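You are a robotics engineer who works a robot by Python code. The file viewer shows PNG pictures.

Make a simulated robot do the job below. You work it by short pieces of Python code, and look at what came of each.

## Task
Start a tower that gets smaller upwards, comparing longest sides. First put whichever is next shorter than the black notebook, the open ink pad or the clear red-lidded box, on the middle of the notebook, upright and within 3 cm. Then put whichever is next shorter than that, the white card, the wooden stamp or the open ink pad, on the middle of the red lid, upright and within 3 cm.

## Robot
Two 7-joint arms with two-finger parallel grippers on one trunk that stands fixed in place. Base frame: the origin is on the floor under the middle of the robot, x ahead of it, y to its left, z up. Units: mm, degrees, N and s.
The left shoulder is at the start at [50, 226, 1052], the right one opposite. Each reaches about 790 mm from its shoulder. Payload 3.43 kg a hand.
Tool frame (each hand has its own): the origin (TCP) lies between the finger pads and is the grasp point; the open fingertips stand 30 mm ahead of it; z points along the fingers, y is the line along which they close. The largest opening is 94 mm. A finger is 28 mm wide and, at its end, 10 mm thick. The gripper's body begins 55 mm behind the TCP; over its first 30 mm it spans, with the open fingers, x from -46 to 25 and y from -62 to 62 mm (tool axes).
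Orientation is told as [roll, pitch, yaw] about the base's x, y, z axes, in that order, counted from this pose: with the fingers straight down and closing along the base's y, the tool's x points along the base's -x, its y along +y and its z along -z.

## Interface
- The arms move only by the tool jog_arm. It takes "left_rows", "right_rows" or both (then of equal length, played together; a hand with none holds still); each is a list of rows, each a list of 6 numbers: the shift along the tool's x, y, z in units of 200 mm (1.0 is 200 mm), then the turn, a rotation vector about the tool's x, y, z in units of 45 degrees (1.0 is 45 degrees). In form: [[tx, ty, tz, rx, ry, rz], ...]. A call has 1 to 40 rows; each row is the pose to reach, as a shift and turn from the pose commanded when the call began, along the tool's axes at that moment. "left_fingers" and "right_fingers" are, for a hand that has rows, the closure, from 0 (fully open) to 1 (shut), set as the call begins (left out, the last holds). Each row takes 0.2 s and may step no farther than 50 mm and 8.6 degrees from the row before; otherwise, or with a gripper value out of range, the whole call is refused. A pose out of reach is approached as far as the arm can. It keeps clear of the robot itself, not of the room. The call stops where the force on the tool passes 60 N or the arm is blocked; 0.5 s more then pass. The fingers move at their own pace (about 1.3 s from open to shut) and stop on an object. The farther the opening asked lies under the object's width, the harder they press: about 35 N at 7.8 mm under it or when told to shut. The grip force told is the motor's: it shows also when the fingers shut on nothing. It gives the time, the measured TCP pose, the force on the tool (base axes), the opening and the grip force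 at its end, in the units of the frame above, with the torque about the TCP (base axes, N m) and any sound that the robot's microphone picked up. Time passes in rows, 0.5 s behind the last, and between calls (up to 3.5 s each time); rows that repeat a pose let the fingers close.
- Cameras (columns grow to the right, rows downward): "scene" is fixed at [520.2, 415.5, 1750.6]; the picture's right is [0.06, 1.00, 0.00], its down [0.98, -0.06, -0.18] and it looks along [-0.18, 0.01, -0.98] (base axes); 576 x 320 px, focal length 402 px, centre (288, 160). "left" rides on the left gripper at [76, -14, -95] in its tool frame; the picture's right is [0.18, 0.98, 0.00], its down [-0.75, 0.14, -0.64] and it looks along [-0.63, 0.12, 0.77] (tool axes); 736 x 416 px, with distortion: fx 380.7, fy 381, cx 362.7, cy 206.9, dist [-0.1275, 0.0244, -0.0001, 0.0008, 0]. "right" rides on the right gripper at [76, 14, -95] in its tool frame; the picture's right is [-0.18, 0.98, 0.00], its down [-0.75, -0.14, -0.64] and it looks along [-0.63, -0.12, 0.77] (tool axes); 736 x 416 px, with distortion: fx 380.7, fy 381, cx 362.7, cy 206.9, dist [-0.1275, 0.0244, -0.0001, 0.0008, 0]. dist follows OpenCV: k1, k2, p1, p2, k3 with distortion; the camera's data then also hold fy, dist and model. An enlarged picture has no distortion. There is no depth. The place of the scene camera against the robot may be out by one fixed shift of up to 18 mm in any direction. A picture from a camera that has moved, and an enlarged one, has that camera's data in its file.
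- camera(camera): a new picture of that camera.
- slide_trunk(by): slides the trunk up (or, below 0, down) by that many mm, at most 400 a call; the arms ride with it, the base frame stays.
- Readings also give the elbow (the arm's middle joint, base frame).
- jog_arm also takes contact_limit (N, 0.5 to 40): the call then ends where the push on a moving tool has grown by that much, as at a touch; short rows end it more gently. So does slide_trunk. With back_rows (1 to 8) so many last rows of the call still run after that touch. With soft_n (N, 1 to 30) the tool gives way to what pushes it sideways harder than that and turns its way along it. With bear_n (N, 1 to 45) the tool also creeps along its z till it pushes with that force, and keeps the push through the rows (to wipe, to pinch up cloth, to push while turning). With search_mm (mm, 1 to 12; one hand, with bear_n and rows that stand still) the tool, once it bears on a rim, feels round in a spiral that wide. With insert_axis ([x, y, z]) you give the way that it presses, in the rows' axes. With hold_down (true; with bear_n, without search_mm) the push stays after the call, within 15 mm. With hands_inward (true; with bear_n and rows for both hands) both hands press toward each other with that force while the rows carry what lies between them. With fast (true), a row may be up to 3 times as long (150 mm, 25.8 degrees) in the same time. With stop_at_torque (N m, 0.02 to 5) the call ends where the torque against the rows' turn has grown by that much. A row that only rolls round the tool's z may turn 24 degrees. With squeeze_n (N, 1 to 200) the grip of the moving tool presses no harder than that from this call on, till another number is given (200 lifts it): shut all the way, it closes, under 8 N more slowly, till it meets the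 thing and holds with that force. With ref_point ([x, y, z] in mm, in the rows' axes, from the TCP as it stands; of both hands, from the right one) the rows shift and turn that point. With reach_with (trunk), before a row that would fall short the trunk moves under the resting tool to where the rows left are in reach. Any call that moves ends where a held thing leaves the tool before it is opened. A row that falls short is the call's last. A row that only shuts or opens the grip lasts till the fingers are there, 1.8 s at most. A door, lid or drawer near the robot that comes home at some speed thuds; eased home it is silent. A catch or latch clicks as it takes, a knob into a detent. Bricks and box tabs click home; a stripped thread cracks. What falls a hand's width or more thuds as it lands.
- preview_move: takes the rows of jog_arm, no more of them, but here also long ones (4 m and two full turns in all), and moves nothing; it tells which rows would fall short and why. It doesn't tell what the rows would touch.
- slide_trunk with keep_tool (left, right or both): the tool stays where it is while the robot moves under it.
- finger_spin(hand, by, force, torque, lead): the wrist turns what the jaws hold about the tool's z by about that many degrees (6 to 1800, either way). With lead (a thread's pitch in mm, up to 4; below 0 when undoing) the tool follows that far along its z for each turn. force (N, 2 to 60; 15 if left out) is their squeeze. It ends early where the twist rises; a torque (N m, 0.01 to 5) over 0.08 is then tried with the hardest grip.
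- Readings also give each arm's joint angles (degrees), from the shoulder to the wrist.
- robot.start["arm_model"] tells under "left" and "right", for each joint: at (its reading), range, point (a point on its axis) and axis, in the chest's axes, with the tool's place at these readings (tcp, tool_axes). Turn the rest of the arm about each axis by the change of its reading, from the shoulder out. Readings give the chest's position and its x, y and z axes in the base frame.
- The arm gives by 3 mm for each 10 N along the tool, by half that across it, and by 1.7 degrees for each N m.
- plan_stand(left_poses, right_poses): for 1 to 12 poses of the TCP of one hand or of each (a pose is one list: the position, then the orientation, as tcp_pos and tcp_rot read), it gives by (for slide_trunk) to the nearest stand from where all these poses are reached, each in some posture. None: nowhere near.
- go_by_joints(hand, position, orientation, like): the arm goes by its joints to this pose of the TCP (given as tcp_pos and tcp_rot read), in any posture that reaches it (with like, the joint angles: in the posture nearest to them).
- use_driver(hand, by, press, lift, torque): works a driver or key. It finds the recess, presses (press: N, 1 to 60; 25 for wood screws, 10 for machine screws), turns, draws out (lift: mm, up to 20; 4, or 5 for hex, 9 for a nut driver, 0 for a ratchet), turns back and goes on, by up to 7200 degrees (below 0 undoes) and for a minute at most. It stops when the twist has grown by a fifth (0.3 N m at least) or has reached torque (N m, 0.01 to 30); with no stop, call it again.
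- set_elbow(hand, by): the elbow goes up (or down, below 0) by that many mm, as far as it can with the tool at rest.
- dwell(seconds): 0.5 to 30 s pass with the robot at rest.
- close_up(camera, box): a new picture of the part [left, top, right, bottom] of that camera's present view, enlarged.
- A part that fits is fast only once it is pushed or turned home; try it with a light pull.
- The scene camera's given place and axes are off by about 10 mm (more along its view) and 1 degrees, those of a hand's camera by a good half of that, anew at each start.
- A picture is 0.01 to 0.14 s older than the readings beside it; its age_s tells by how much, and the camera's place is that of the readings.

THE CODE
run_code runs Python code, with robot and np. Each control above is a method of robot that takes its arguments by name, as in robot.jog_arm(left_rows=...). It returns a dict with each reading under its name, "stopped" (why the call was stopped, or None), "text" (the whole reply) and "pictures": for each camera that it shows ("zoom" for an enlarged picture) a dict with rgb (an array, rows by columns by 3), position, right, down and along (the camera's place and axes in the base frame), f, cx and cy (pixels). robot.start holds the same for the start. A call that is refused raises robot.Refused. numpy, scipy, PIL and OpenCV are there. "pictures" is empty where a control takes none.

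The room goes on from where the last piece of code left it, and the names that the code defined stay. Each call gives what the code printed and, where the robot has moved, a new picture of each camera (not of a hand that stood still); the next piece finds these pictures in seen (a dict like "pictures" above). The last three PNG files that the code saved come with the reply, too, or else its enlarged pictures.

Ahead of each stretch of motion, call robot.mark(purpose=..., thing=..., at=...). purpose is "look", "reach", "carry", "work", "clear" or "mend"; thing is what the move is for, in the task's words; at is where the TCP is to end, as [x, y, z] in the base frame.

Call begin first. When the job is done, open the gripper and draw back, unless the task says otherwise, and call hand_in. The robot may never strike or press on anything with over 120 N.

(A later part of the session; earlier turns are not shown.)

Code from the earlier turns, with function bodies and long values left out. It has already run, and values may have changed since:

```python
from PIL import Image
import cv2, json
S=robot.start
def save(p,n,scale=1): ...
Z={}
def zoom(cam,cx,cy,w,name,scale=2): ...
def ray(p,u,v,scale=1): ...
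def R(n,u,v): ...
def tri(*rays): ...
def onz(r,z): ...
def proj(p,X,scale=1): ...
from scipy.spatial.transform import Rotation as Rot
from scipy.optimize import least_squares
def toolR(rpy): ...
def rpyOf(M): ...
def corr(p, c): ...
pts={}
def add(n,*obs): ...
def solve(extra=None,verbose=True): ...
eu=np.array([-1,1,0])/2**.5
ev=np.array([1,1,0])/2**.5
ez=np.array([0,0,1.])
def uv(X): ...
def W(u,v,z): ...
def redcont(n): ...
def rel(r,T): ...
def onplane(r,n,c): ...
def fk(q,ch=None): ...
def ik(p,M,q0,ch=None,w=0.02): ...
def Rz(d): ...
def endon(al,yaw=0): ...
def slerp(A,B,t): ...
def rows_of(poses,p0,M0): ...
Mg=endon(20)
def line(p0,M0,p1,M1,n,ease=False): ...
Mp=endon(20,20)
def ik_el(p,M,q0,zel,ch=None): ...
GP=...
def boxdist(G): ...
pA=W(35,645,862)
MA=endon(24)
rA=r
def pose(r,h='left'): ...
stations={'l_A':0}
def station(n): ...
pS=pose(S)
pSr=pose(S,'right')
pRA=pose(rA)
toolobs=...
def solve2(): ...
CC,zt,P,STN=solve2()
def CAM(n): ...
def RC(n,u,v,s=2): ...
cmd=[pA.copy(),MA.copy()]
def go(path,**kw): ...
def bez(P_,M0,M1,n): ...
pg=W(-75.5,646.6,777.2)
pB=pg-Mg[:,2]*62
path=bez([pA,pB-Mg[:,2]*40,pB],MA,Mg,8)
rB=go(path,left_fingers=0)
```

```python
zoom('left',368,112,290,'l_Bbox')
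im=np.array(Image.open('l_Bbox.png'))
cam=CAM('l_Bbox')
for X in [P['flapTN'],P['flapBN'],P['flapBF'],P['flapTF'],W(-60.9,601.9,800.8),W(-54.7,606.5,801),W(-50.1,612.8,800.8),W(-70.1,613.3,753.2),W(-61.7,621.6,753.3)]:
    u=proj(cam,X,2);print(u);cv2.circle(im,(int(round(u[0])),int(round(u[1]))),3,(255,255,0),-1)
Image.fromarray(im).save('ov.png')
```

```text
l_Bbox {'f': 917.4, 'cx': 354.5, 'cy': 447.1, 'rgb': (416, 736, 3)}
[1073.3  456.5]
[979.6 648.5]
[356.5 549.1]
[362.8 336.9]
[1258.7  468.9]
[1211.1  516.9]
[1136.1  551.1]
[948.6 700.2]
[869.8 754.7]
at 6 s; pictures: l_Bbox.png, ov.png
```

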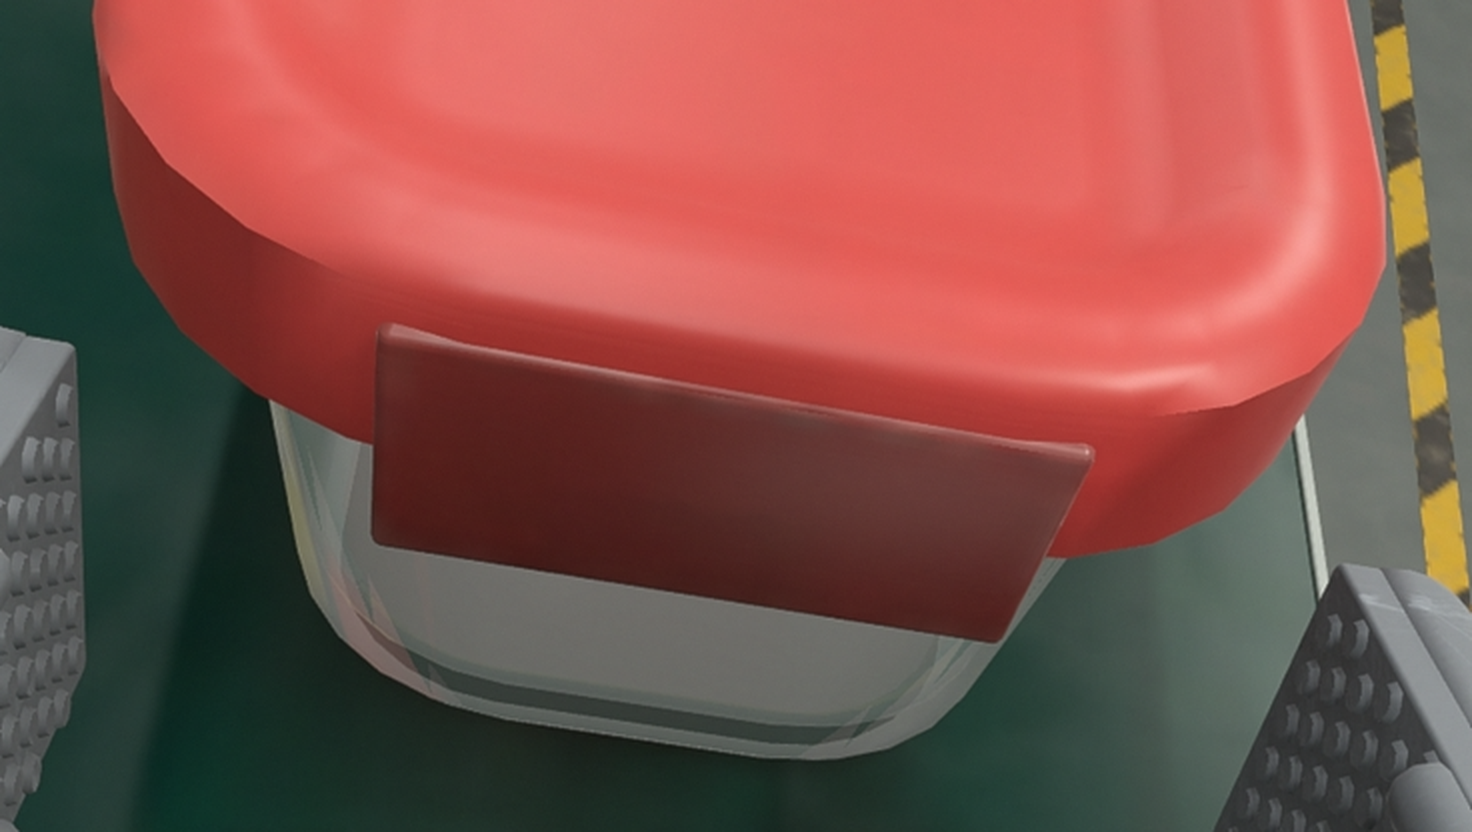

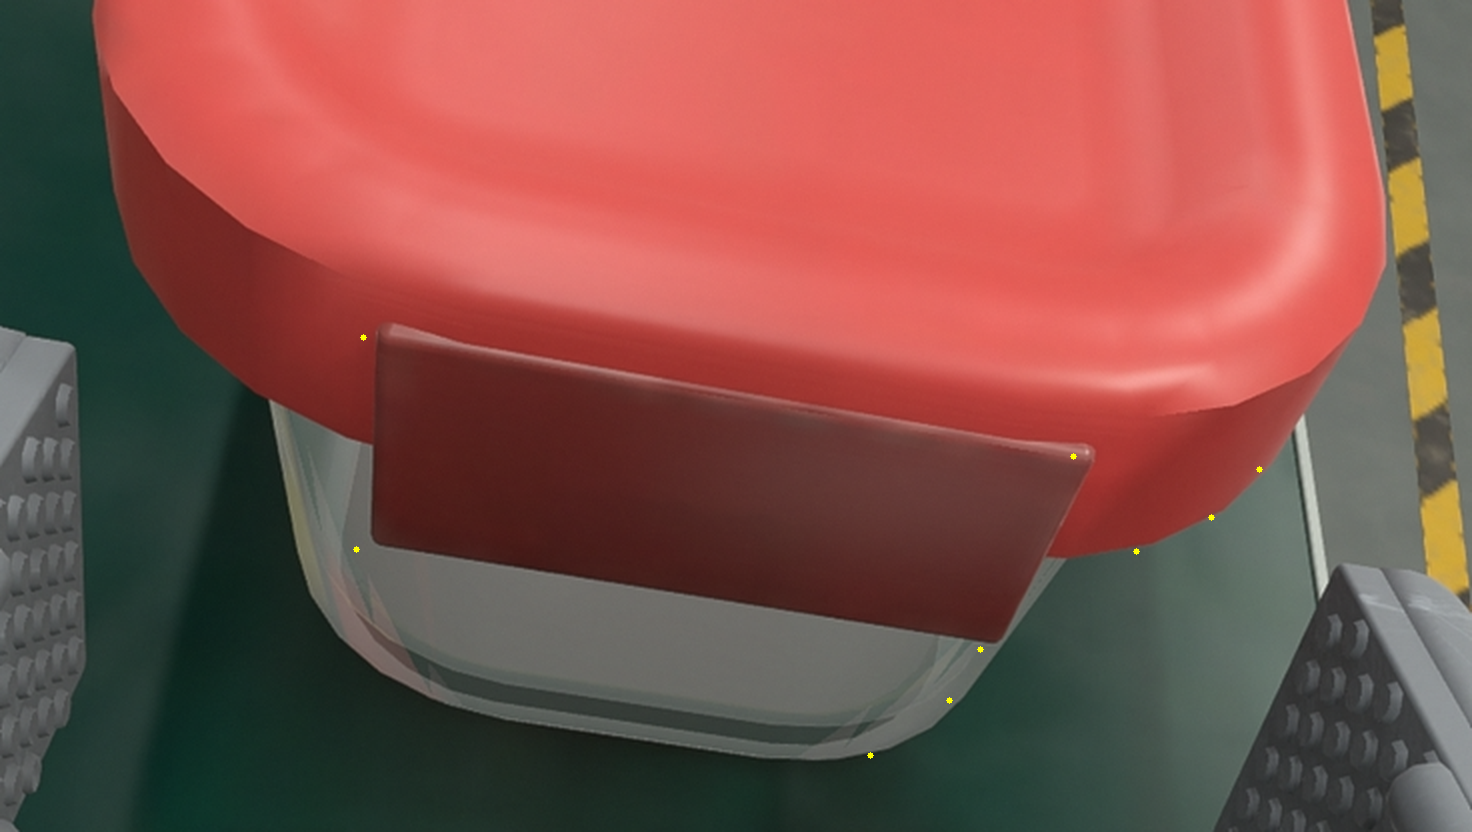

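```python
pg=W(-76,645.2,777.0)
robot.mark(purpose='reach',thing='clear red-lidded box',at=[float(a) for a in pg])
rG=go(line(cmd[0],cmd[1],pg,Mg,6),contact_limit=4)
```

```text
stopped None | t 9.1 uv [-77.7 645.7 777.8] err [-1.7  0.5  0.8] rot err [0.12, 0.02, -0.01]
{'left_tcp_pos': [511.5, 401.6, 777.8], 'left_tcp_rot': [-0.2, 69.9, 134.8], 'left_contact_force': [0.3, -0.3, 0.0], 'left_moment': [-0.03, 0.01, -0.01], 'left_finger_gap': 94.3, 'left_gripper_force': 0.0, 'left_joint angles': [9.8, 56.8, -10.5, 75.3, 127.9, -51.7, 97.0], 'left_elbow': [100.5, 478.5, 888.4], "left joints allow a turn about the tool's z of": [270.0, -90.0], 'chest position': [-0.1, -1.1, 1052.6]}
at 9 s; pictures: scene, left
```

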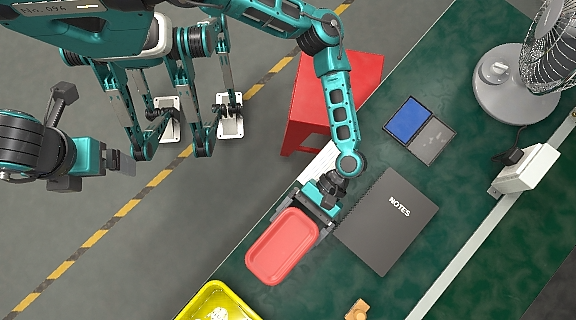

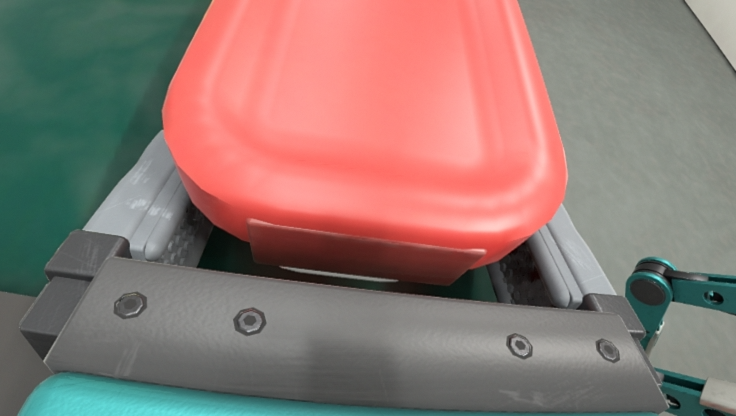

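```python
zoom('scene',295,232,180,'s_Gbox');zoom('left',368,215,440,'l_Gbox')
c=redcont('s_Gbox');Q=uv([onz(RC('s_Gbox',*a),814.3) for a in c]);print(cv2.minAreaRect(Q[:,:2].astype(np.float32)))
c=redcont('s_box');Q=uv([onz(RC('s_box',*a),814.3) for a in c]);print(cv2.minAreaRect(Q[:,:2].astype(np.float32)))
im=np.array(Image.open('l_Gbox.png'))
cam=CAM('l_Gbox');print(Z['l_Gbox']['position'],seen['left']['position'],rG['pictures'].keys())
p,M=pose(rG);p0_,M0_=pose(S);print(p+M@M0_.T@(S['pictures']['left']['position']-p0_))
for X in [P['flapTN'],P['flapBN'],P['flapBF'],P['flapTF'],W(-60.9,601.9,800.8),W(-54.7,606.5,801),W(-50.1,612.8,800.8)]:
    u=proj(cam,X,2);cv2.circle(im,(int(round(u[0])),int(round(u[1]))),3,(255,255,0),-1)
Image.fromarray(im).save('ov.png')
```

```text
s_Gbox {'f': 1284.9, 'cx': 265.6, 'cy': -70.4, 'rgb': (320, 576, 3)}
l_Gbox {'f': 599.1, 'cx': 358.9, 'cy': 193.9, 'rgb': (416, 736, 3)}
((-130.89743041992188, 647.1453247070312), (170.71034240722656, 98.34038543701172), 0.0929865911602974)
((-131.0557861328125, 647.1771240234375), (170.09300231933594, 97.97583770751953), 0.11855264753103256)
[475.6 455.4 880.8] [475.6 455.4 880.8] dict_keys([])
[478.1 457.1 881.2]
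at 9 s; pictures: s_Gbox.png, l_Gbox.png, ov.png
```

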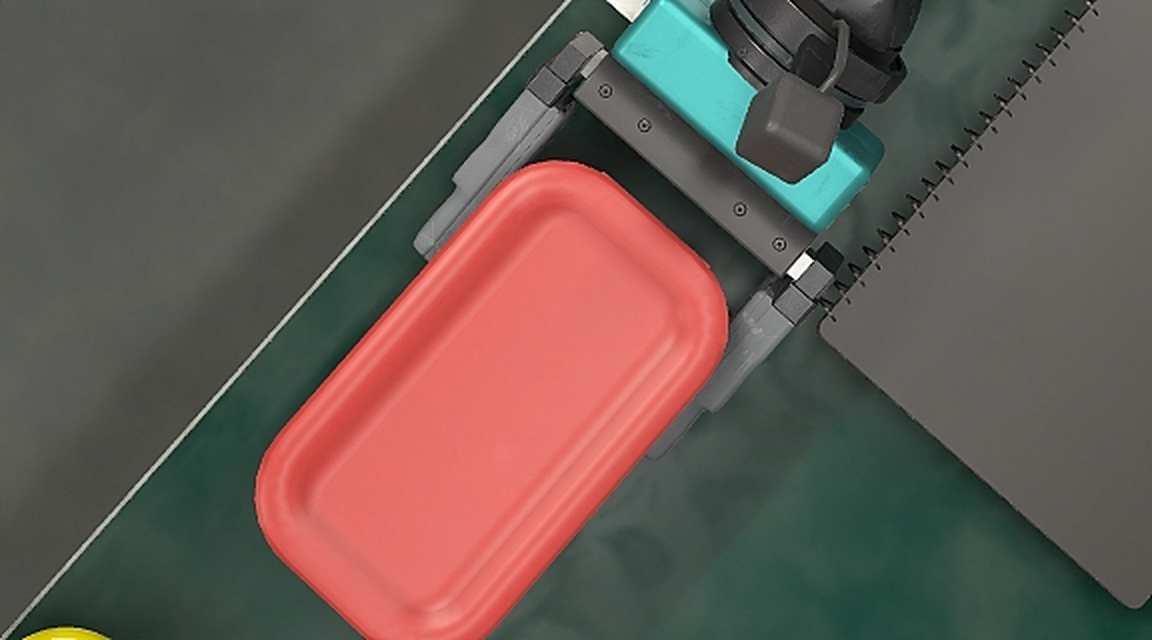

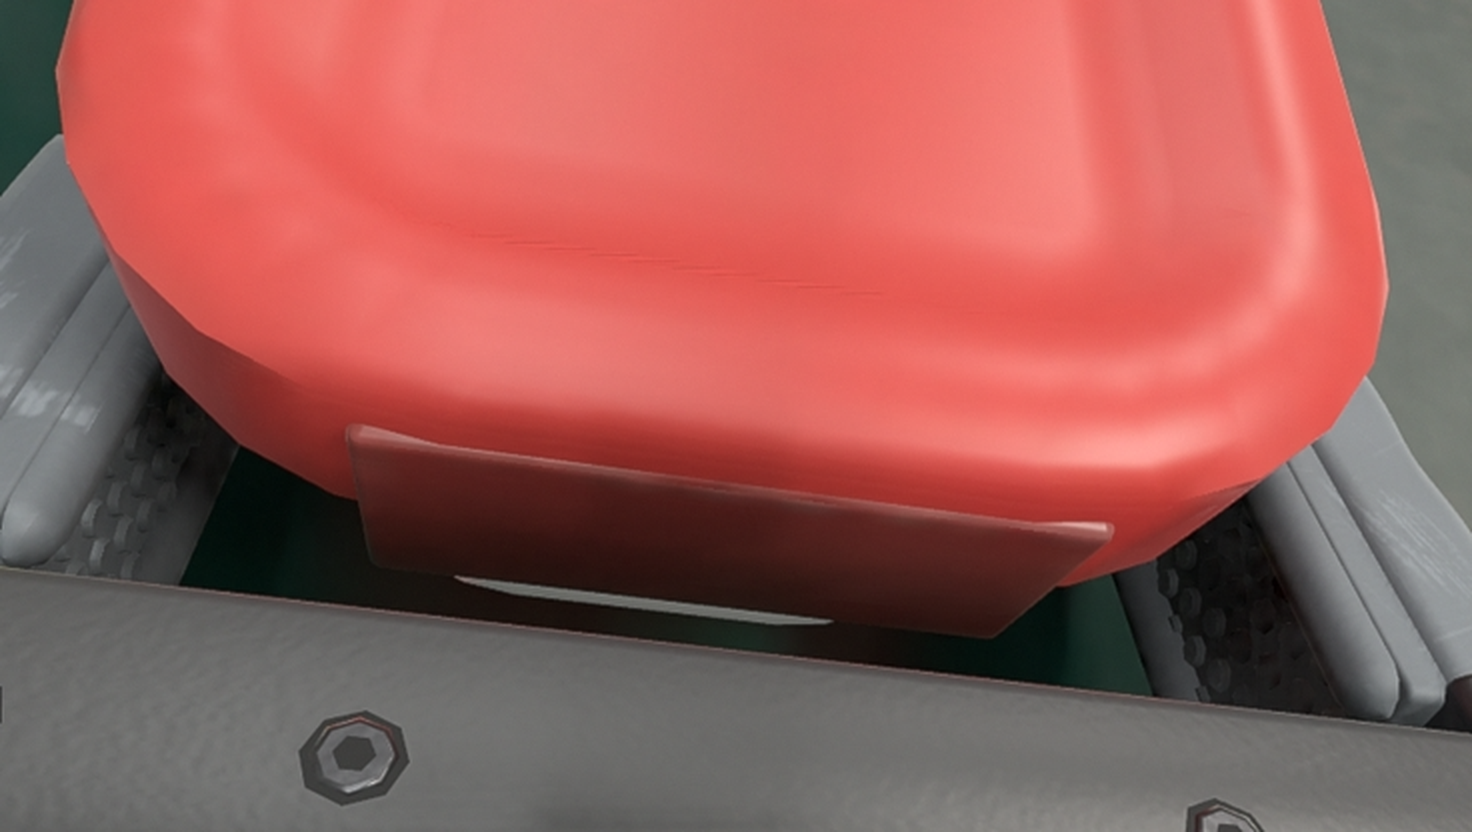

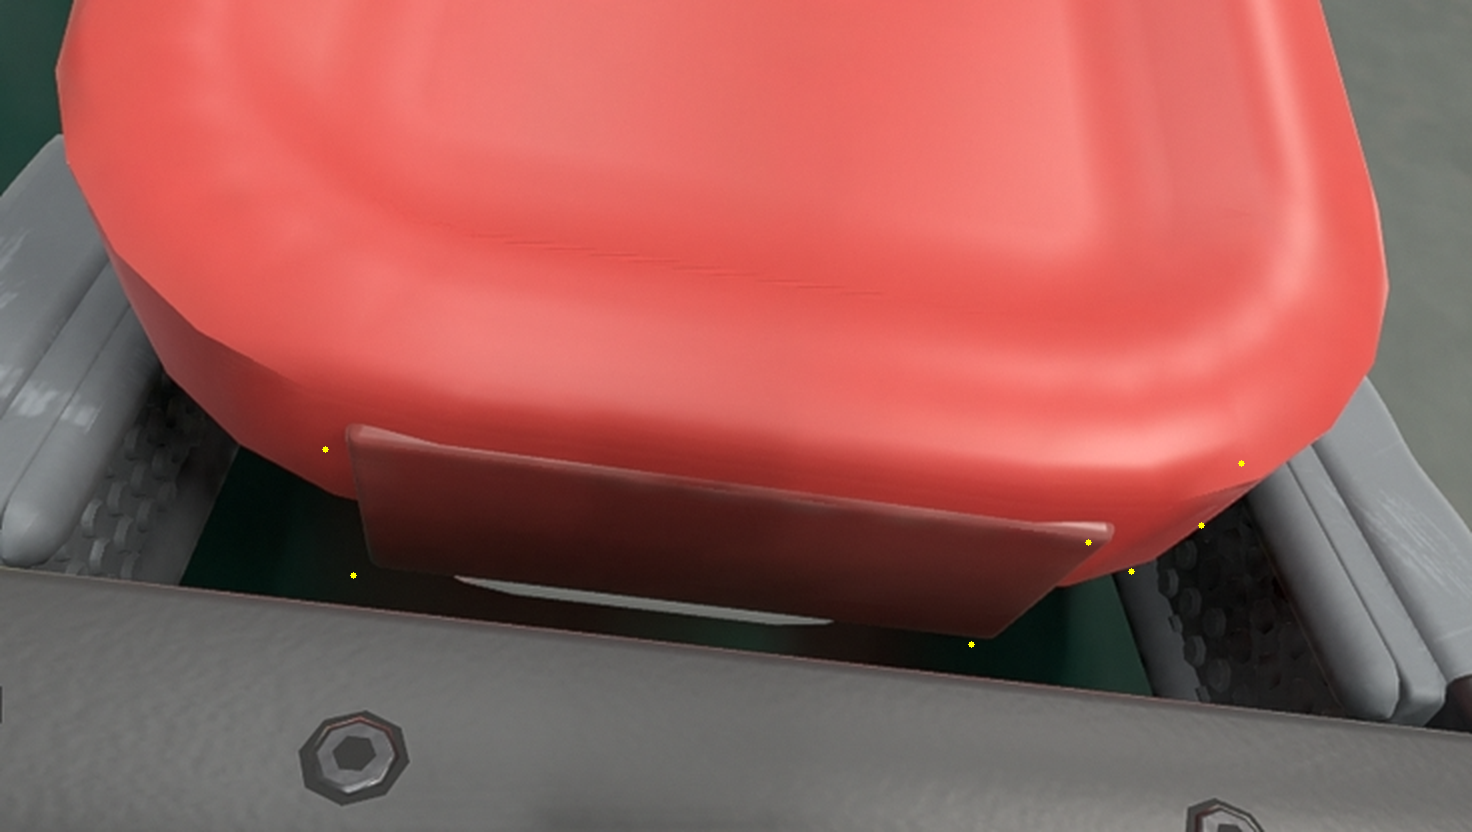

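```python
c0=CAM('l_full')
camT={k:M0_.T@(c0[k]-(p0_ if k=='position' else 0)) for k in('position','right','down','along')}
def toolcam(n,p,M):
    q=dict(Z[n]);q['position']=p+M@camT['position']
    for k in('right','down','along'): q[k]=M@camT[k]
    return q
FL=[P['flapTN'],P['flapBN'],P['flapBF'],P['flapTF']]
def fitp(n,uvs,p,M):
    s=least_squares(lambda d:np.concatenate([proj(toolcam(n,p+d,M),X,2)-u for X,u in zip(FL,uvs)]),np.zeros(3))
    return uv(p+s.x),s.fun
print(fitp('l_Gbox',[(1109,529),(993,636),(372,563),(351,432)],*pose(rG)))
print(fitp('l_Bbox',[(1088,451),(997,641),(375,541),(381,331)],*pose(rB)))
```

```text
(array([-76.4, 644.1, 776.7]), array([ 2.7,  0.2, -3.2, -2.5,  0.9, -0.4, -0.9,  2. ]))
(array([-17.6, 645.2, 798.8]), array([ 1.6, -1.7, -2.6,  0.3, -1. ,  1.8,  1.4, -0.2]))
at 9 s; pictures: none, as the robot has not moved
```

```python
print(uv(np.mean([onz(RC('s_Gbox',*a),821.7) for a in [(605,91),(644,125),(740,209),(779,244)]],0)))
pg2=cmd[0]+ev*1.8
robot.mark(purpose='reach',thing='clear red-lidded box',at=[float(a) for a in pg2])
rC=go([(pg2,Mg)]*5,left_fingers=1,squeeze_n=30)
print(rC['text'])
```

```text
[-25.4 644.9 821.7]
stopped None | t 10.3 uv [-74.7 648.1 778. ] err [1.3 1.1 1. ] rot err [0.12, 0.02, -0.01]
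{'left_tcp_pos': [511.1, 405.5, 778.0], 'left_tcp_rot': [-0.2, 69.9, 134.8], 'left_contact_force': [-0.2, -0.1, 0.2], 'left_mean force': [0.59, 0.23, 0.11], 'left_moment': [0.0, 0.0, 0.02], 'left_finger_gap': 82.3, 'left_gripper_force': 27.9, 'left_joint angles': [10.1, 56.8, -10.6, 74.8, 127.9, -52.1, 96.9], 'left_elbow': [99.3, 480.7, 888.0], "left joints allow a turn about the tool's z of": [270.0, -90.0], 'chest position': [-0.1, -1.1, 1052.6]}
time: 10.3
left_tcp_pos: [511.1, 405.5, 778.0]
left_tcp_rot: [-0.2, 69.9, 134.8]
left_contact_force: [-0.2, -0.1, 0.2]
left_mean force: [0.59, 0.23, 0.11]
left_moment: [0.0, 0.0, 0.02]
left_finger_gap: 82.3
left_gripper_force: 27.9
left_joint angles: [10.1, 56.8, -10.6, 74.8, 127.9, -52.1, 96.9]
left_elbow: [99.3, 480.7, 888.0]
right_tcp_pos: [400.6, 81.8, 1079.9]
right_tcp_rot: [0.0, -0.1, -0.1]
right_contact_force: [-1.2, -0.2, -0.4]
right_mean force: [-0.07, 0.09, 0.05]
right_moment: [0.0, 0.04, 0.01]
right_finger_gap: 93.9
right_gripper_force: 0.1
right_joint angles: [105.6, -5.8, -66.8, 69.5, 98.1, -115.2, 80.3]
right_elbow: [337.5, -175.6, 1142.4]
left joints allow a turn about the tool's z of: [270.0, -90.0]
trunk travel left (down, up): [-80.0, 187.0]
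chest position: [-0.1, -1.1, 1052.6]
chest axes: [[1.0, 0.0, 0.0], [0.0, 1.0, 0.0], [0.0, 0.0, 1.0]]
at 10 s; pictures: scene, left
```

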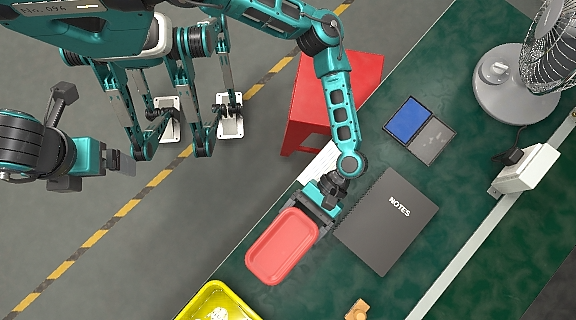

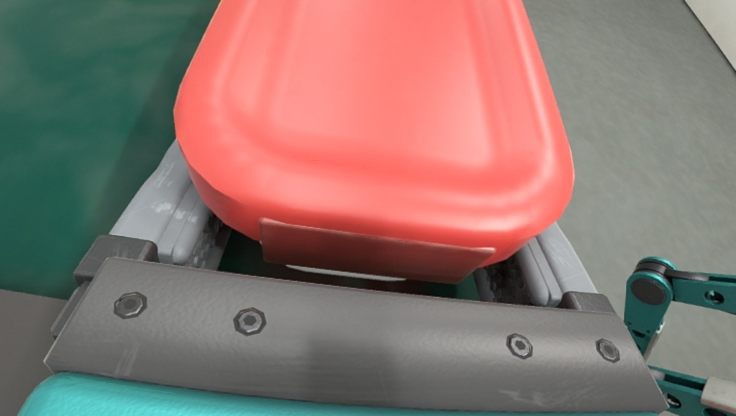

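```python
Z['l_C']=seen['left']
NB=uv([onz(RC('s_nb',*a),760.7) for a in [(596,31),(857,248),(557,611),(295,381)]]);print(NB,NB.mean(0))
nbc=W(*NB.mean(0))
pp=nbc+Rz(20)@eu*55+[0,0,26.5];print(uv(pp))
pL=cmd[0]+W(3,3,42)
print(robot.preview_move(left_rows=rows_of(line(cmd[0],Mg,pL,Mg,3)+bez([pL,pp+[0,0,38],pp+[0,0,10]],Mg,Mp,10)+[(pp,Mp)]+line(pp,Mp,pp-Mp[:,2]*85,Mp,4),*cmd))['text'])
robot.mark(purpose='carry',thing='clear red-lidded box',at=[float(a) for a in pp])
rL=go(line(cmd[0],Mg,pL,Mg,5,True))
```

```text
[[172.2 717.1 760.7]
 [172.  864.8 760.7]
 [-36.3 863.8 760.7]
 [-36.4 716.  760.7]] [ 67.9 790.4 760.7]
[119.5 771.6 787.2]
every row is in reach
stopped None | t 11.6 uv [-72.7 648.6 818.2] err [ 0.3 -1.4 -0.8] rot err [0.12, 0.02, -0.21]
{'left_tcp_pos': [510.0, 407.2, 818.2], 'left_tcp_rot': [-0.2, 69.9, 134.6], 'left_contact_force': [0.2, -0.4, -0.6], 'left_moment': [0.03, 0.0, 0.05], 'left_finger_gap': 84.5, 'left_gripper_force': 0.0, 'left_joint angles': [9.9, 62.4, -10.2, 79.7, 130.1, -50.8, 101.9], 'left_elbow': [91.9, 493.1, 912.5], "left joints allow a turn about the tool's z of": [280.0, -80.0], 'chest position': [0.5, 0.9, 1051.5]}
at 12 s; pictures: scene, left
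```

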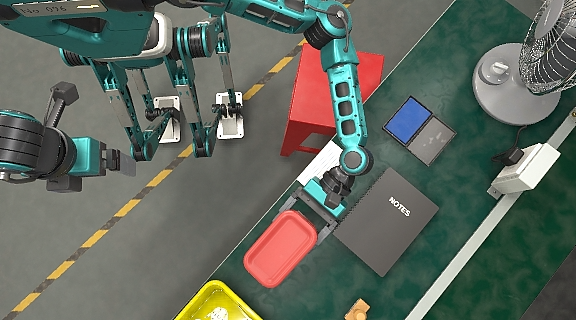

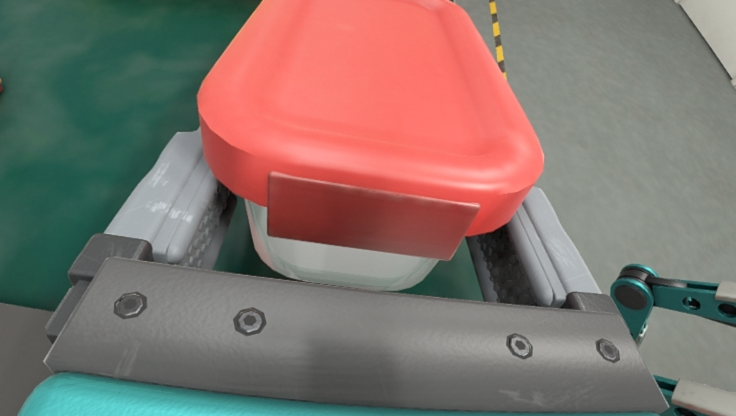

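```python
print(rL['text'])
Z['l_L']=seen['left']
r_=robot.camera(camera='left');print(r_['text'])
zoom('scene',290,238,200,'s_Lbox');zoom('left',368,150,520,'l_Lbox');zoom('right',610,90,250,'r_Lbox');
```

```text
time: 11.6
left_tcp_pos: [510.0, 407.2, 818.2]
left_tcp_rot: [-0.2, 69.9, 134.6]
left_contact_force: [0.2, -0.4, -0.6]
left_moment: [0.03, 0.0, 0.05]
left_finger_gap: 84.5
left_gripper_force: 0.0
left_joint angles: [9.9, 62.4, -10.2, 79.7, 130.1, -50.8, 101.9]
left_elbow: [91.9, 493.1, 912.5]
right_tcp_pos: [400.6, 81.8, 1080.0]
right_tcp_rot: [0.0, -0.1, -0.1]
right_contact_force: [-0.2, 0.0, -0.4]
right_moment: [0.01, -0.01, -0.01]
right_finger_gap: 93.9
right_gripper_force: 0.0
right_joint angles: [105.8, -5.8, -66.7, 69.3, 98.1, -115.3, 80.2]
right_elbow: [337.4, -176.4, 1139.9]
left joints allow a turn about the tool's z of: [280.0, -80.0]
trunk travel left (down, up): [-80.0, 187.0]
chest position: [0.5, 0.9, 1051.5]
chest axes: [[1.0, 0.0, 0.0], [0.0, 1.0, 0.0], [0.0, 0.0, 1.0]]
taken
s_Lbox {'f': 1155.5, 'cx': 282.2, 'cy': -64.5, 'rgb': (320, 576, 3)}
l_Lbox {'f': 486.6, 'cx': 360.5, 'cy': 290.4, 'rgb': (416, 736, 3)}
r_Lbox {'f': 907.8, 'cx': -295.9, 'cy': 523.8, 'rgb': (416, 736, 3)}
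at 12 s; pictures: s_Lbox.png, l_Lbox.png, r_Lbox.png
```

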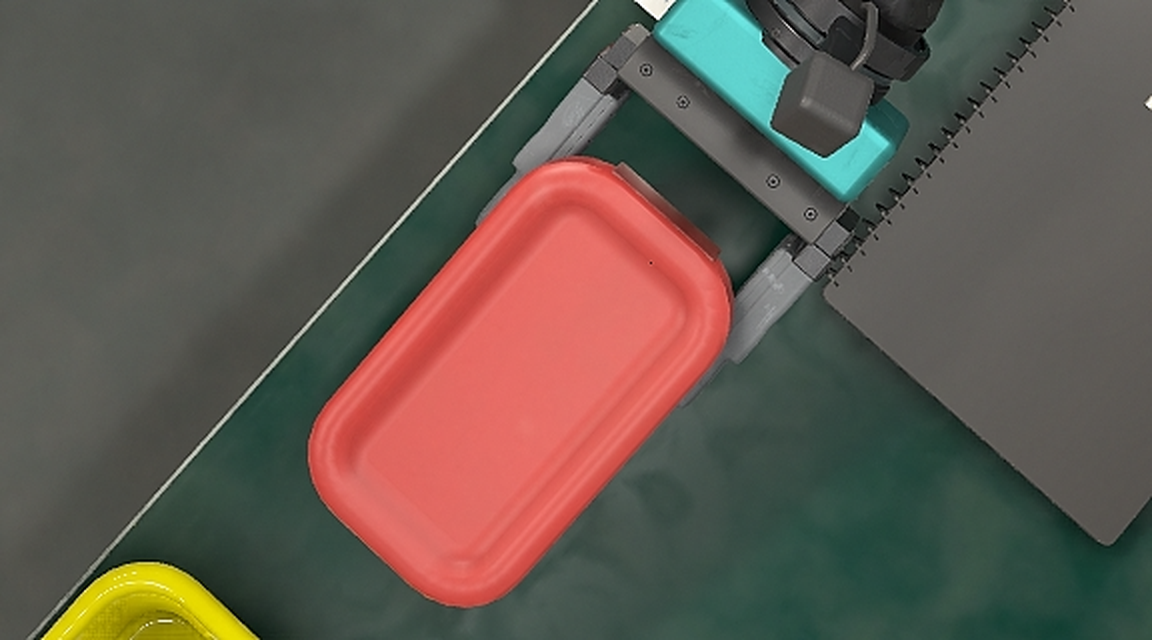

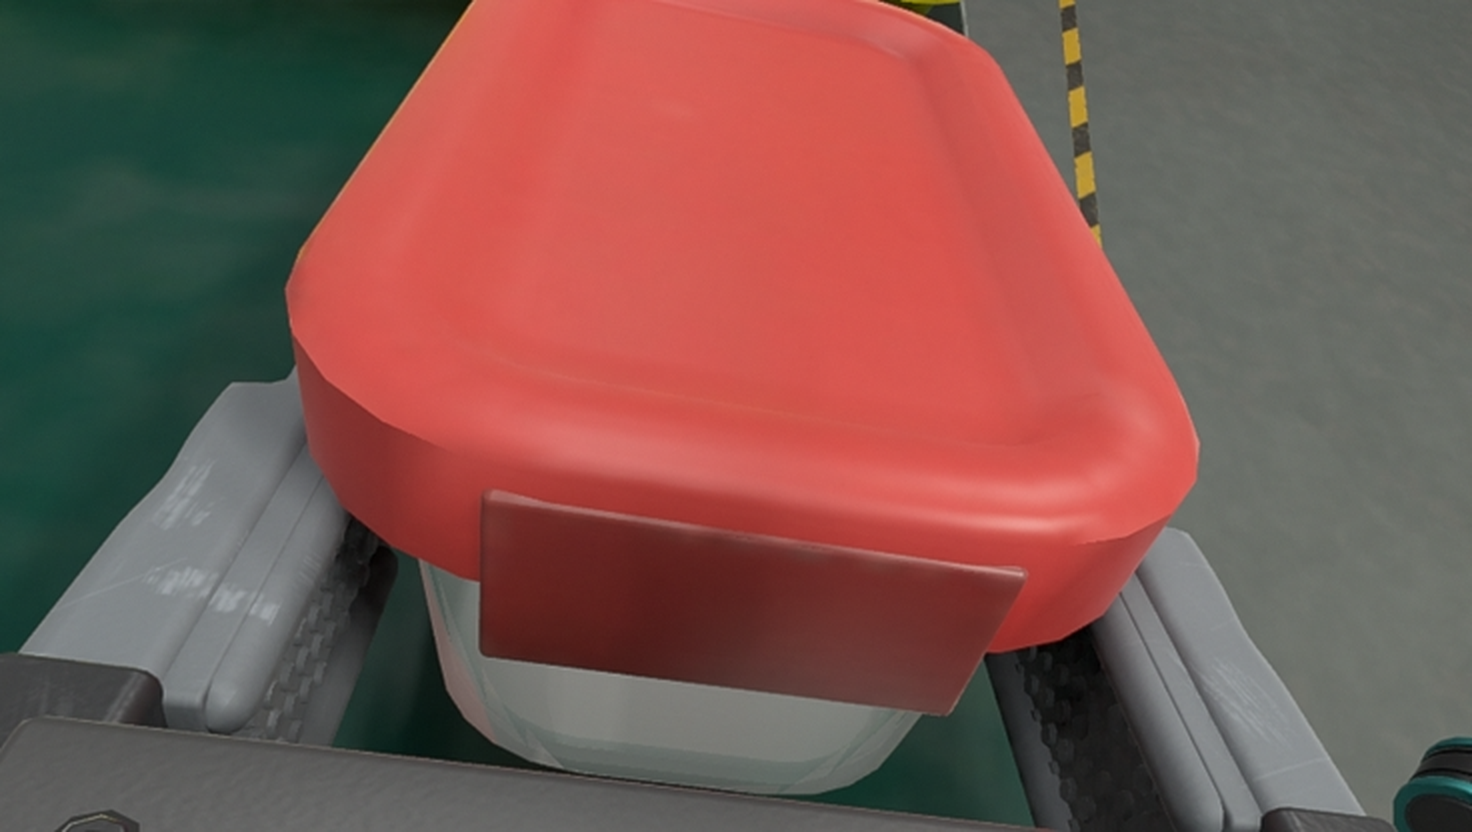

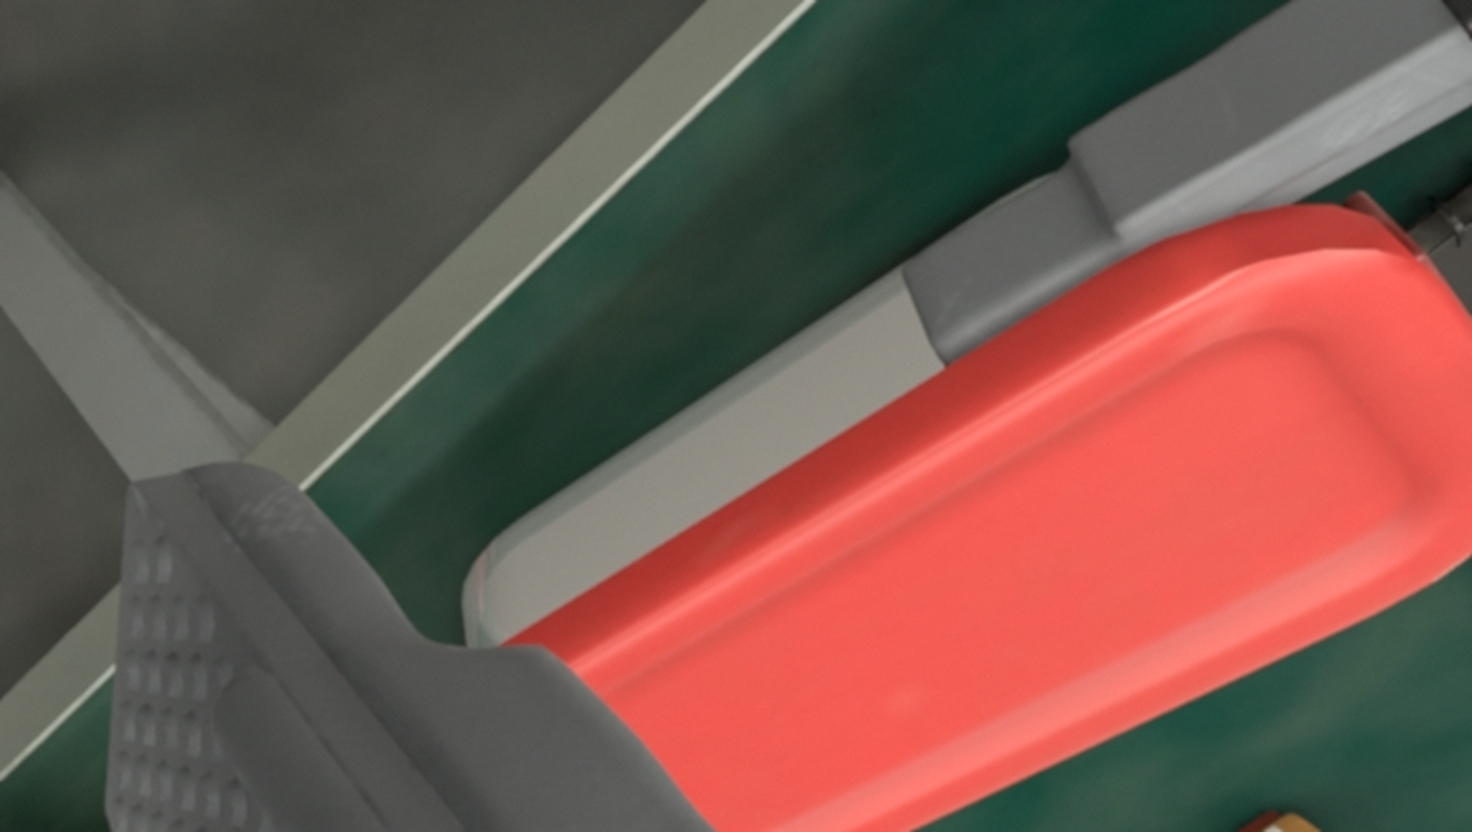

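```python
bc0=W(-131.0,646.9,750.5)
def boxfit(obs,x0=None):
    def T(x,X): return Rot.from_rotvec(np.radians(x[3]*eu+x[4]*ev+x[5]*ez)).apply(X-bc0)+bc0+W(*x[:3])
    s=least_squares(lambda x:np.concatenate([(proj(c,T(x,X),2)-u) for c,X,u in obs]),np.zeros(6) if x0 is None else x0)
    return s.x,s.fun,(lambda X:T(s.x,X))
tc=toolcam('l_Lbox',*pose(rL))
obs=[(tc,X,u) for X,u in zip(FL,[(1023,572),(948,713),(483,654),(485,497)])]+[(tc,P['lidspot'],(677,111))]
x,f,T=boxfit(obs);print(x,f)
print('far bottom',uv(T(W(-202,646.9,750.5))),'near bottom',uv(T(W(-60,646.9,750.5))),'spot',uv(T(P['lidspot'])),uv(tri(RC('s_Lbox',527,428),RC('r_Lbox',900,698))[0]))
p,M=pose(rL);print('skirt in tool',M.T@(T(W(-46.3,646.9,800.8))-p),M.T@(T(W(-96.3,646.9,800.8))-p))
```

```text
[ 8.3  0.4 17.3  1.  15.  -0.8] [ 0.4 -1.8 -2.1  1.3  0.8  2.1  0.3 -0.7  0.7 -0.6]
far bottom [-191.2  646.1  749.5] near bottom [-54.1 648.4 786.2] spot [-148.6  660.6  826.2] [-148.5  661.9  825.7]
skirt in tool [ 12.5  -0.8 -24.6] [16.9 -0.2 25.2]
at 12 s; pictures: none, as the robot has not moved
```

```python
pD=W(-57,648.3,778.0)
robot.mark(purpose='mend',thing='clear red-lidded box',at=[float(a) for a in pD])
rD=go(bez([cmd[0],W(-60,649,800),pD],Mg,Mg,7))
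zoom('scene',292,236,200,'s_Dbox');zoom('left',368,215,440,'l_Dbox')
c=redcont('s_Dbox');Q=uv([onz(RC('s_Dbox',*a),814.3) for a in c]);print(cv2.minAreaRect(Q[:,:2].astype(np.float32)))
```

```text
stopped None | t 13.3 uv [-58.4 648.8 788.2] err [-1.4  0.5 10.2] rot err [-0.34, -0.8, -0.06]
{'left_tcp_pos': [500.1, 417.5, 788.2], 'left_tcp_rot': [-1.0, 70.8, 134.0], 'left_contact_force': [-0.5, -2.4, 17.6], 'left_moment': [-0.12, -0.08, -0.06], 'left_finger_gap': 79.4, 'left_gripper_force': 26.4, 'left_joint angles': [6.9, 59.1, -8.0, 75.5, 131.5, -53.1, 95.1], 'left_elbow': [88.4, 486.2, 896.4], "left joints allow a turn about the tool's z of": [270.0, -90.0], 'chest position': [-1.8, -0.5, 1051.8]}
s_Dbox {'f': 1155.5, 'cx': 276.5, 'cy': -58.7, 'rgb': (320, 576, 3)}
l_Dbox {'f': 599.1, 'cx': 358.9, 'cy': 193.9, 'rgb': (416, 736, 3)}
((-123.45951080322266, 646.6969604492188), (171.1031494140625, 98.6041030883789), 0.28582704067230225)
at 13 s; pictures: scene, left, s_Dbox.png, l_Dbox.png
```

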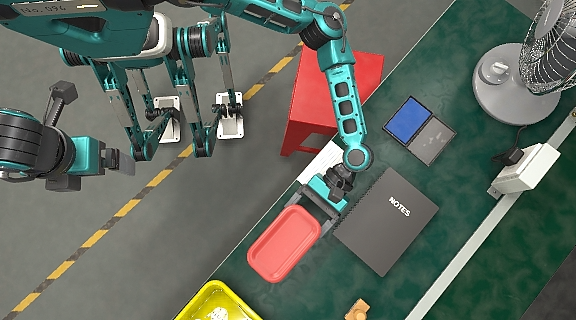

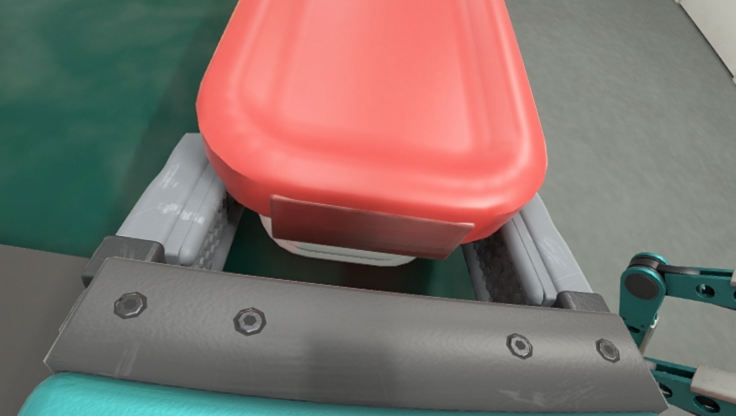

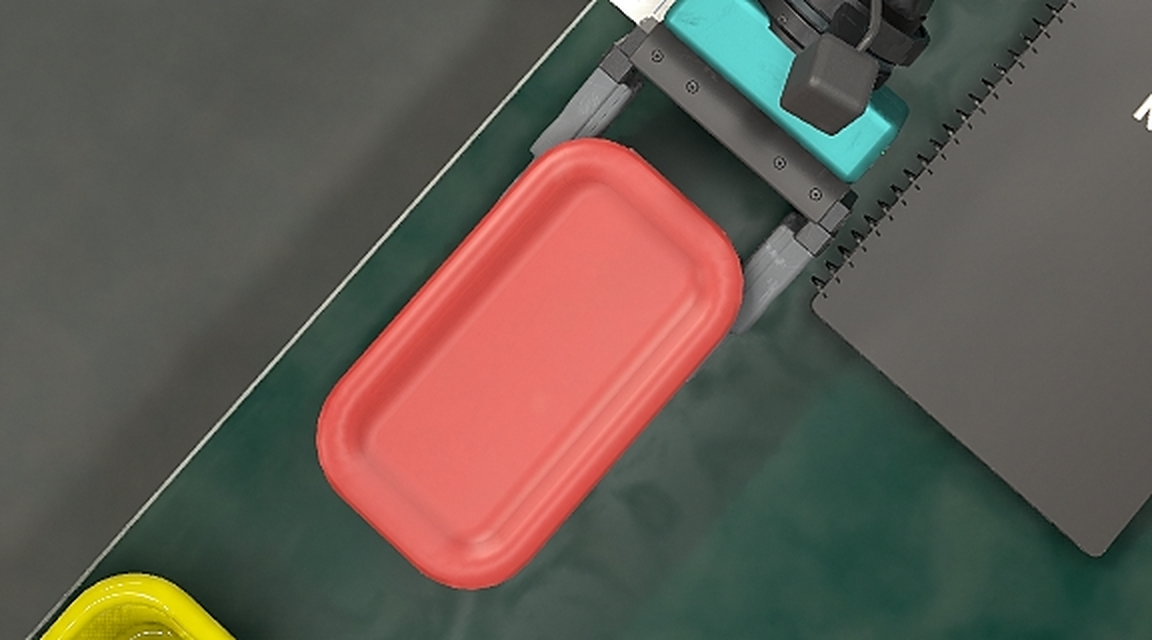

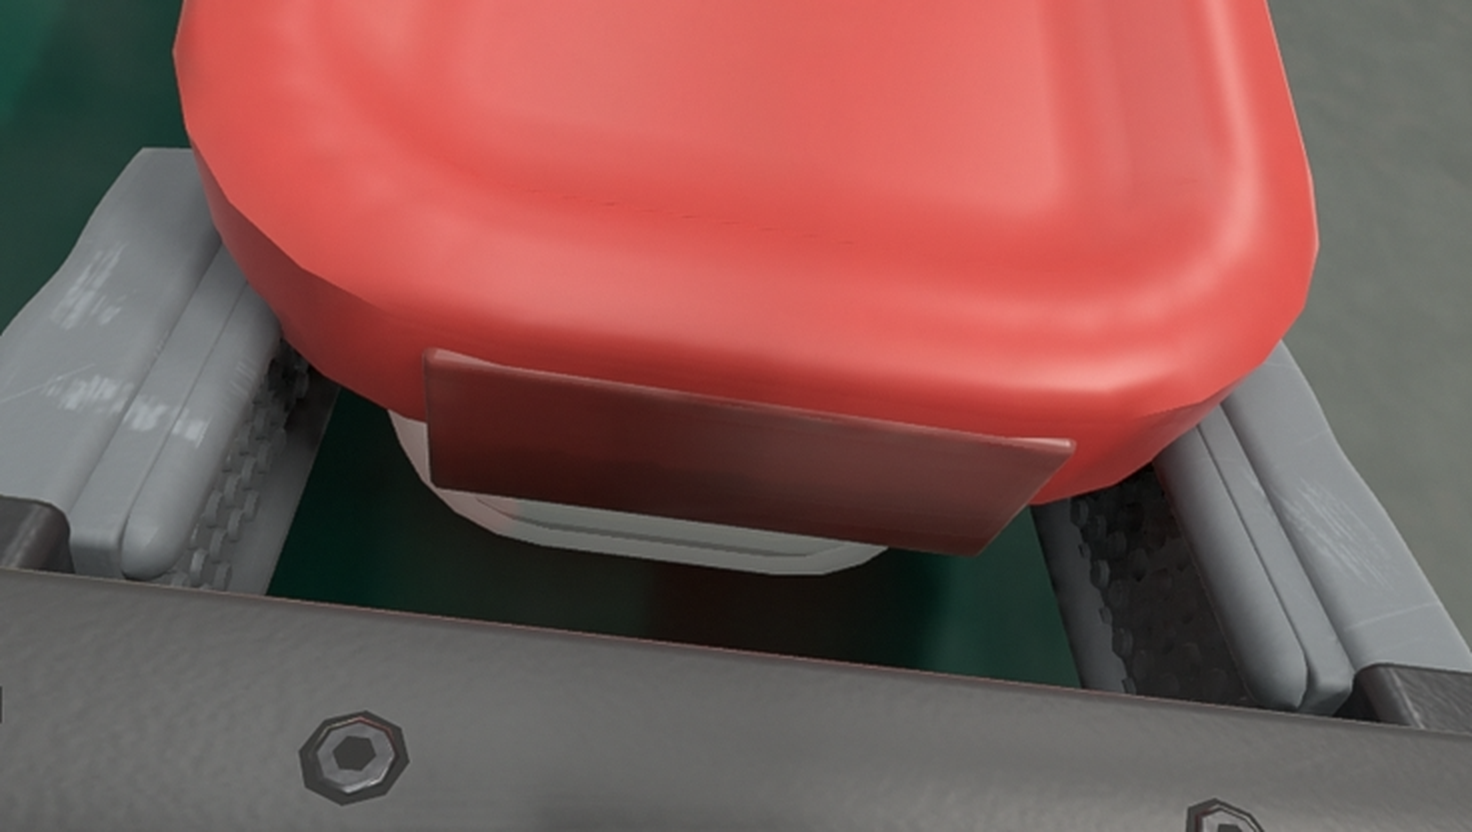

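```python
print(rD['text'])
tc=toolcam('l_Dbox',*pose(rD))
obs=[(tc,X,u) for X,u in zip(FL,[(1072,446),(981,553),(433,484),(428,354)])]+[(CAM('s_Dbox'),P['lidspot'],(540,404))]
x,f,T=boxfit(obs);print(x,f)
print('far bottom',uv(T(W(-202,646.9,750.5))),'near bottom',uv(T(W(-60,646.9,750.5))))
for X in [W(-61.7,621.6,753.3),W(-59.7,627.4,753),W(-59.2,633.6,753)]: print(proj(tc,T(X),2))
print(uv(np.mean([onz(RC('s_Dbox',*a),832) for a in [(657,56),(692,87),(779,163),(815,195)]],0)))
zoom('right',610,90,250,'r_Dbox');
```

```text
time: 13.3
left_tcp_pos: [500.1, 417.5, 788.2]
left_tcp_rot: [-1.0, 70.8, 134.0]
left_contact_force: [-0.5, -2.4, 17.6]
left_moment: [-0.12, -0.08, -0.06]
left_finger_gap: 79.4
left_gripper_force: 26.4
left_joint angles: [6.9, 59.1, -8.0, 75.5, 131.5, -53.1, 95.1]
left_elbow: [88.4, 486.2, 896.4]
right_tcp_pos: [400.5, 80.8, 1079.1]
right_tcp_rot: [0.1, -0.2, -0.1]
right_contact_force: [0.4, 0.2, 0.8]
right_moment: [-0.02, -0.03, 0.01]
right_finger_gap: 93.9
right_gripper_force: 0.0
right_joint angles: [105.7, -5.8, -66.8, 69.4, 98.1, -115.2, 80.2]
right_elbow: [336.2, -175.2, 1139.7]
left joints allow a turn about the tool's z of: [270.0, -90.0]
trunk travel left (down, up): [-80.0, 187.0]
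chest position: [-1.8, -0.5, 1051.8]
chest axes: [[1.0, 0.0, 0.0014], [0.0, 1.0, 0.0013], [-0.0014, -0.0013, 1.0]]
[ 7.2  0.3  3.1  0.7 -0.3 -1. ] [ 2.6 -1.3 -3.8  1.5  3.1 -0.7 -2.   0.7 -0.1  0.5]
far bottom [-194.8  646.   754. ] near bottom [-52.8 648.4 753.2]
[873.  556.5]
[826.6 566.4]
[777.1 563.8]
[ -6.8 647.4 832. ]
r_Dbox {'f': 907.8, 'cx': -295.9, 'cy': 523.8, 'rgb': (416, 736, 3)}
at 13 s; pictures: r_Dbox.png
```

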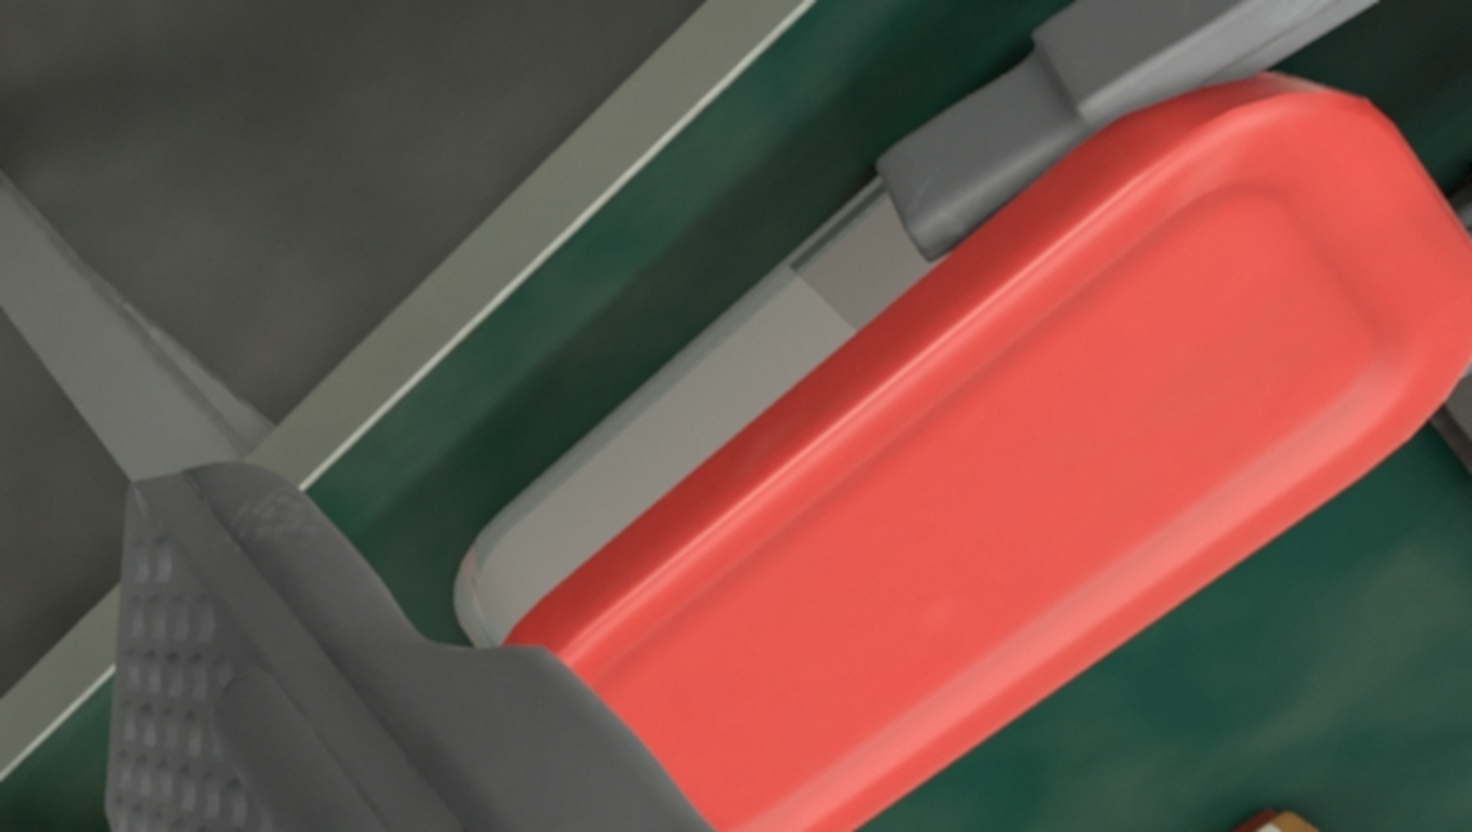

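```python
pL=W(-55,651,822)
robot.mark(purpose='carry',thing='clear red-lidded box',at=[float(a) for a in nbc+Rz(20)@eu*65+[0,0,35]])
path=[(cmd[0]+(pL-cmd[0])*t,Mg) for t in (0.08,0.15,0.22,0.35,0.55,0.75,0.9,1)]
rL2=go(path,left_fingers=1,squeeze_n=200)
zoom('left',368,215,440,'l_Ebox');zoom('scene',292,236,200,'s_Ebox');
```

```text
stopped None | t 15.3 uv [-55.9 652.2 820.5] err [-0.9  1.2 -1.5] rot err [-0.06, 0.34, -0.05]
{'left_tcp_pos': [500.7, 421.6, 820.5], 'left_tcp_rot': [0.8, 69.8, 135.7], 'left_contact_force': [0.0, 0.0, -0.7], 'left_moment': [0.06, 0.04, 0.0], 'left_finger_gap': 79.3, 'left_gripper_force': 34.3, 'left_joint angles': [6.4, 63.5, -6.5, 79.3, 131.8, -52.9, 100.7], 'left_elbow': [85.4, 496.0, 918.0], "left joints allow a turn about the tool's z of": [280.0, -90.0], 'chest position': [-0.4, 1.1, 1051.1]}
l_Ebox {'f': 599.1, 'cx': 358.9, 'cy': 193.9, 'rgb': (416, 736, 3)}
s_Ebox {'f': 1155.5, 'cx': 276.5, 'cy': -58.7, 'rgb': (320, 576, 3)}
at 15 s; pictures: scene, left, l_Ebox.png, s_Ebox.png
```

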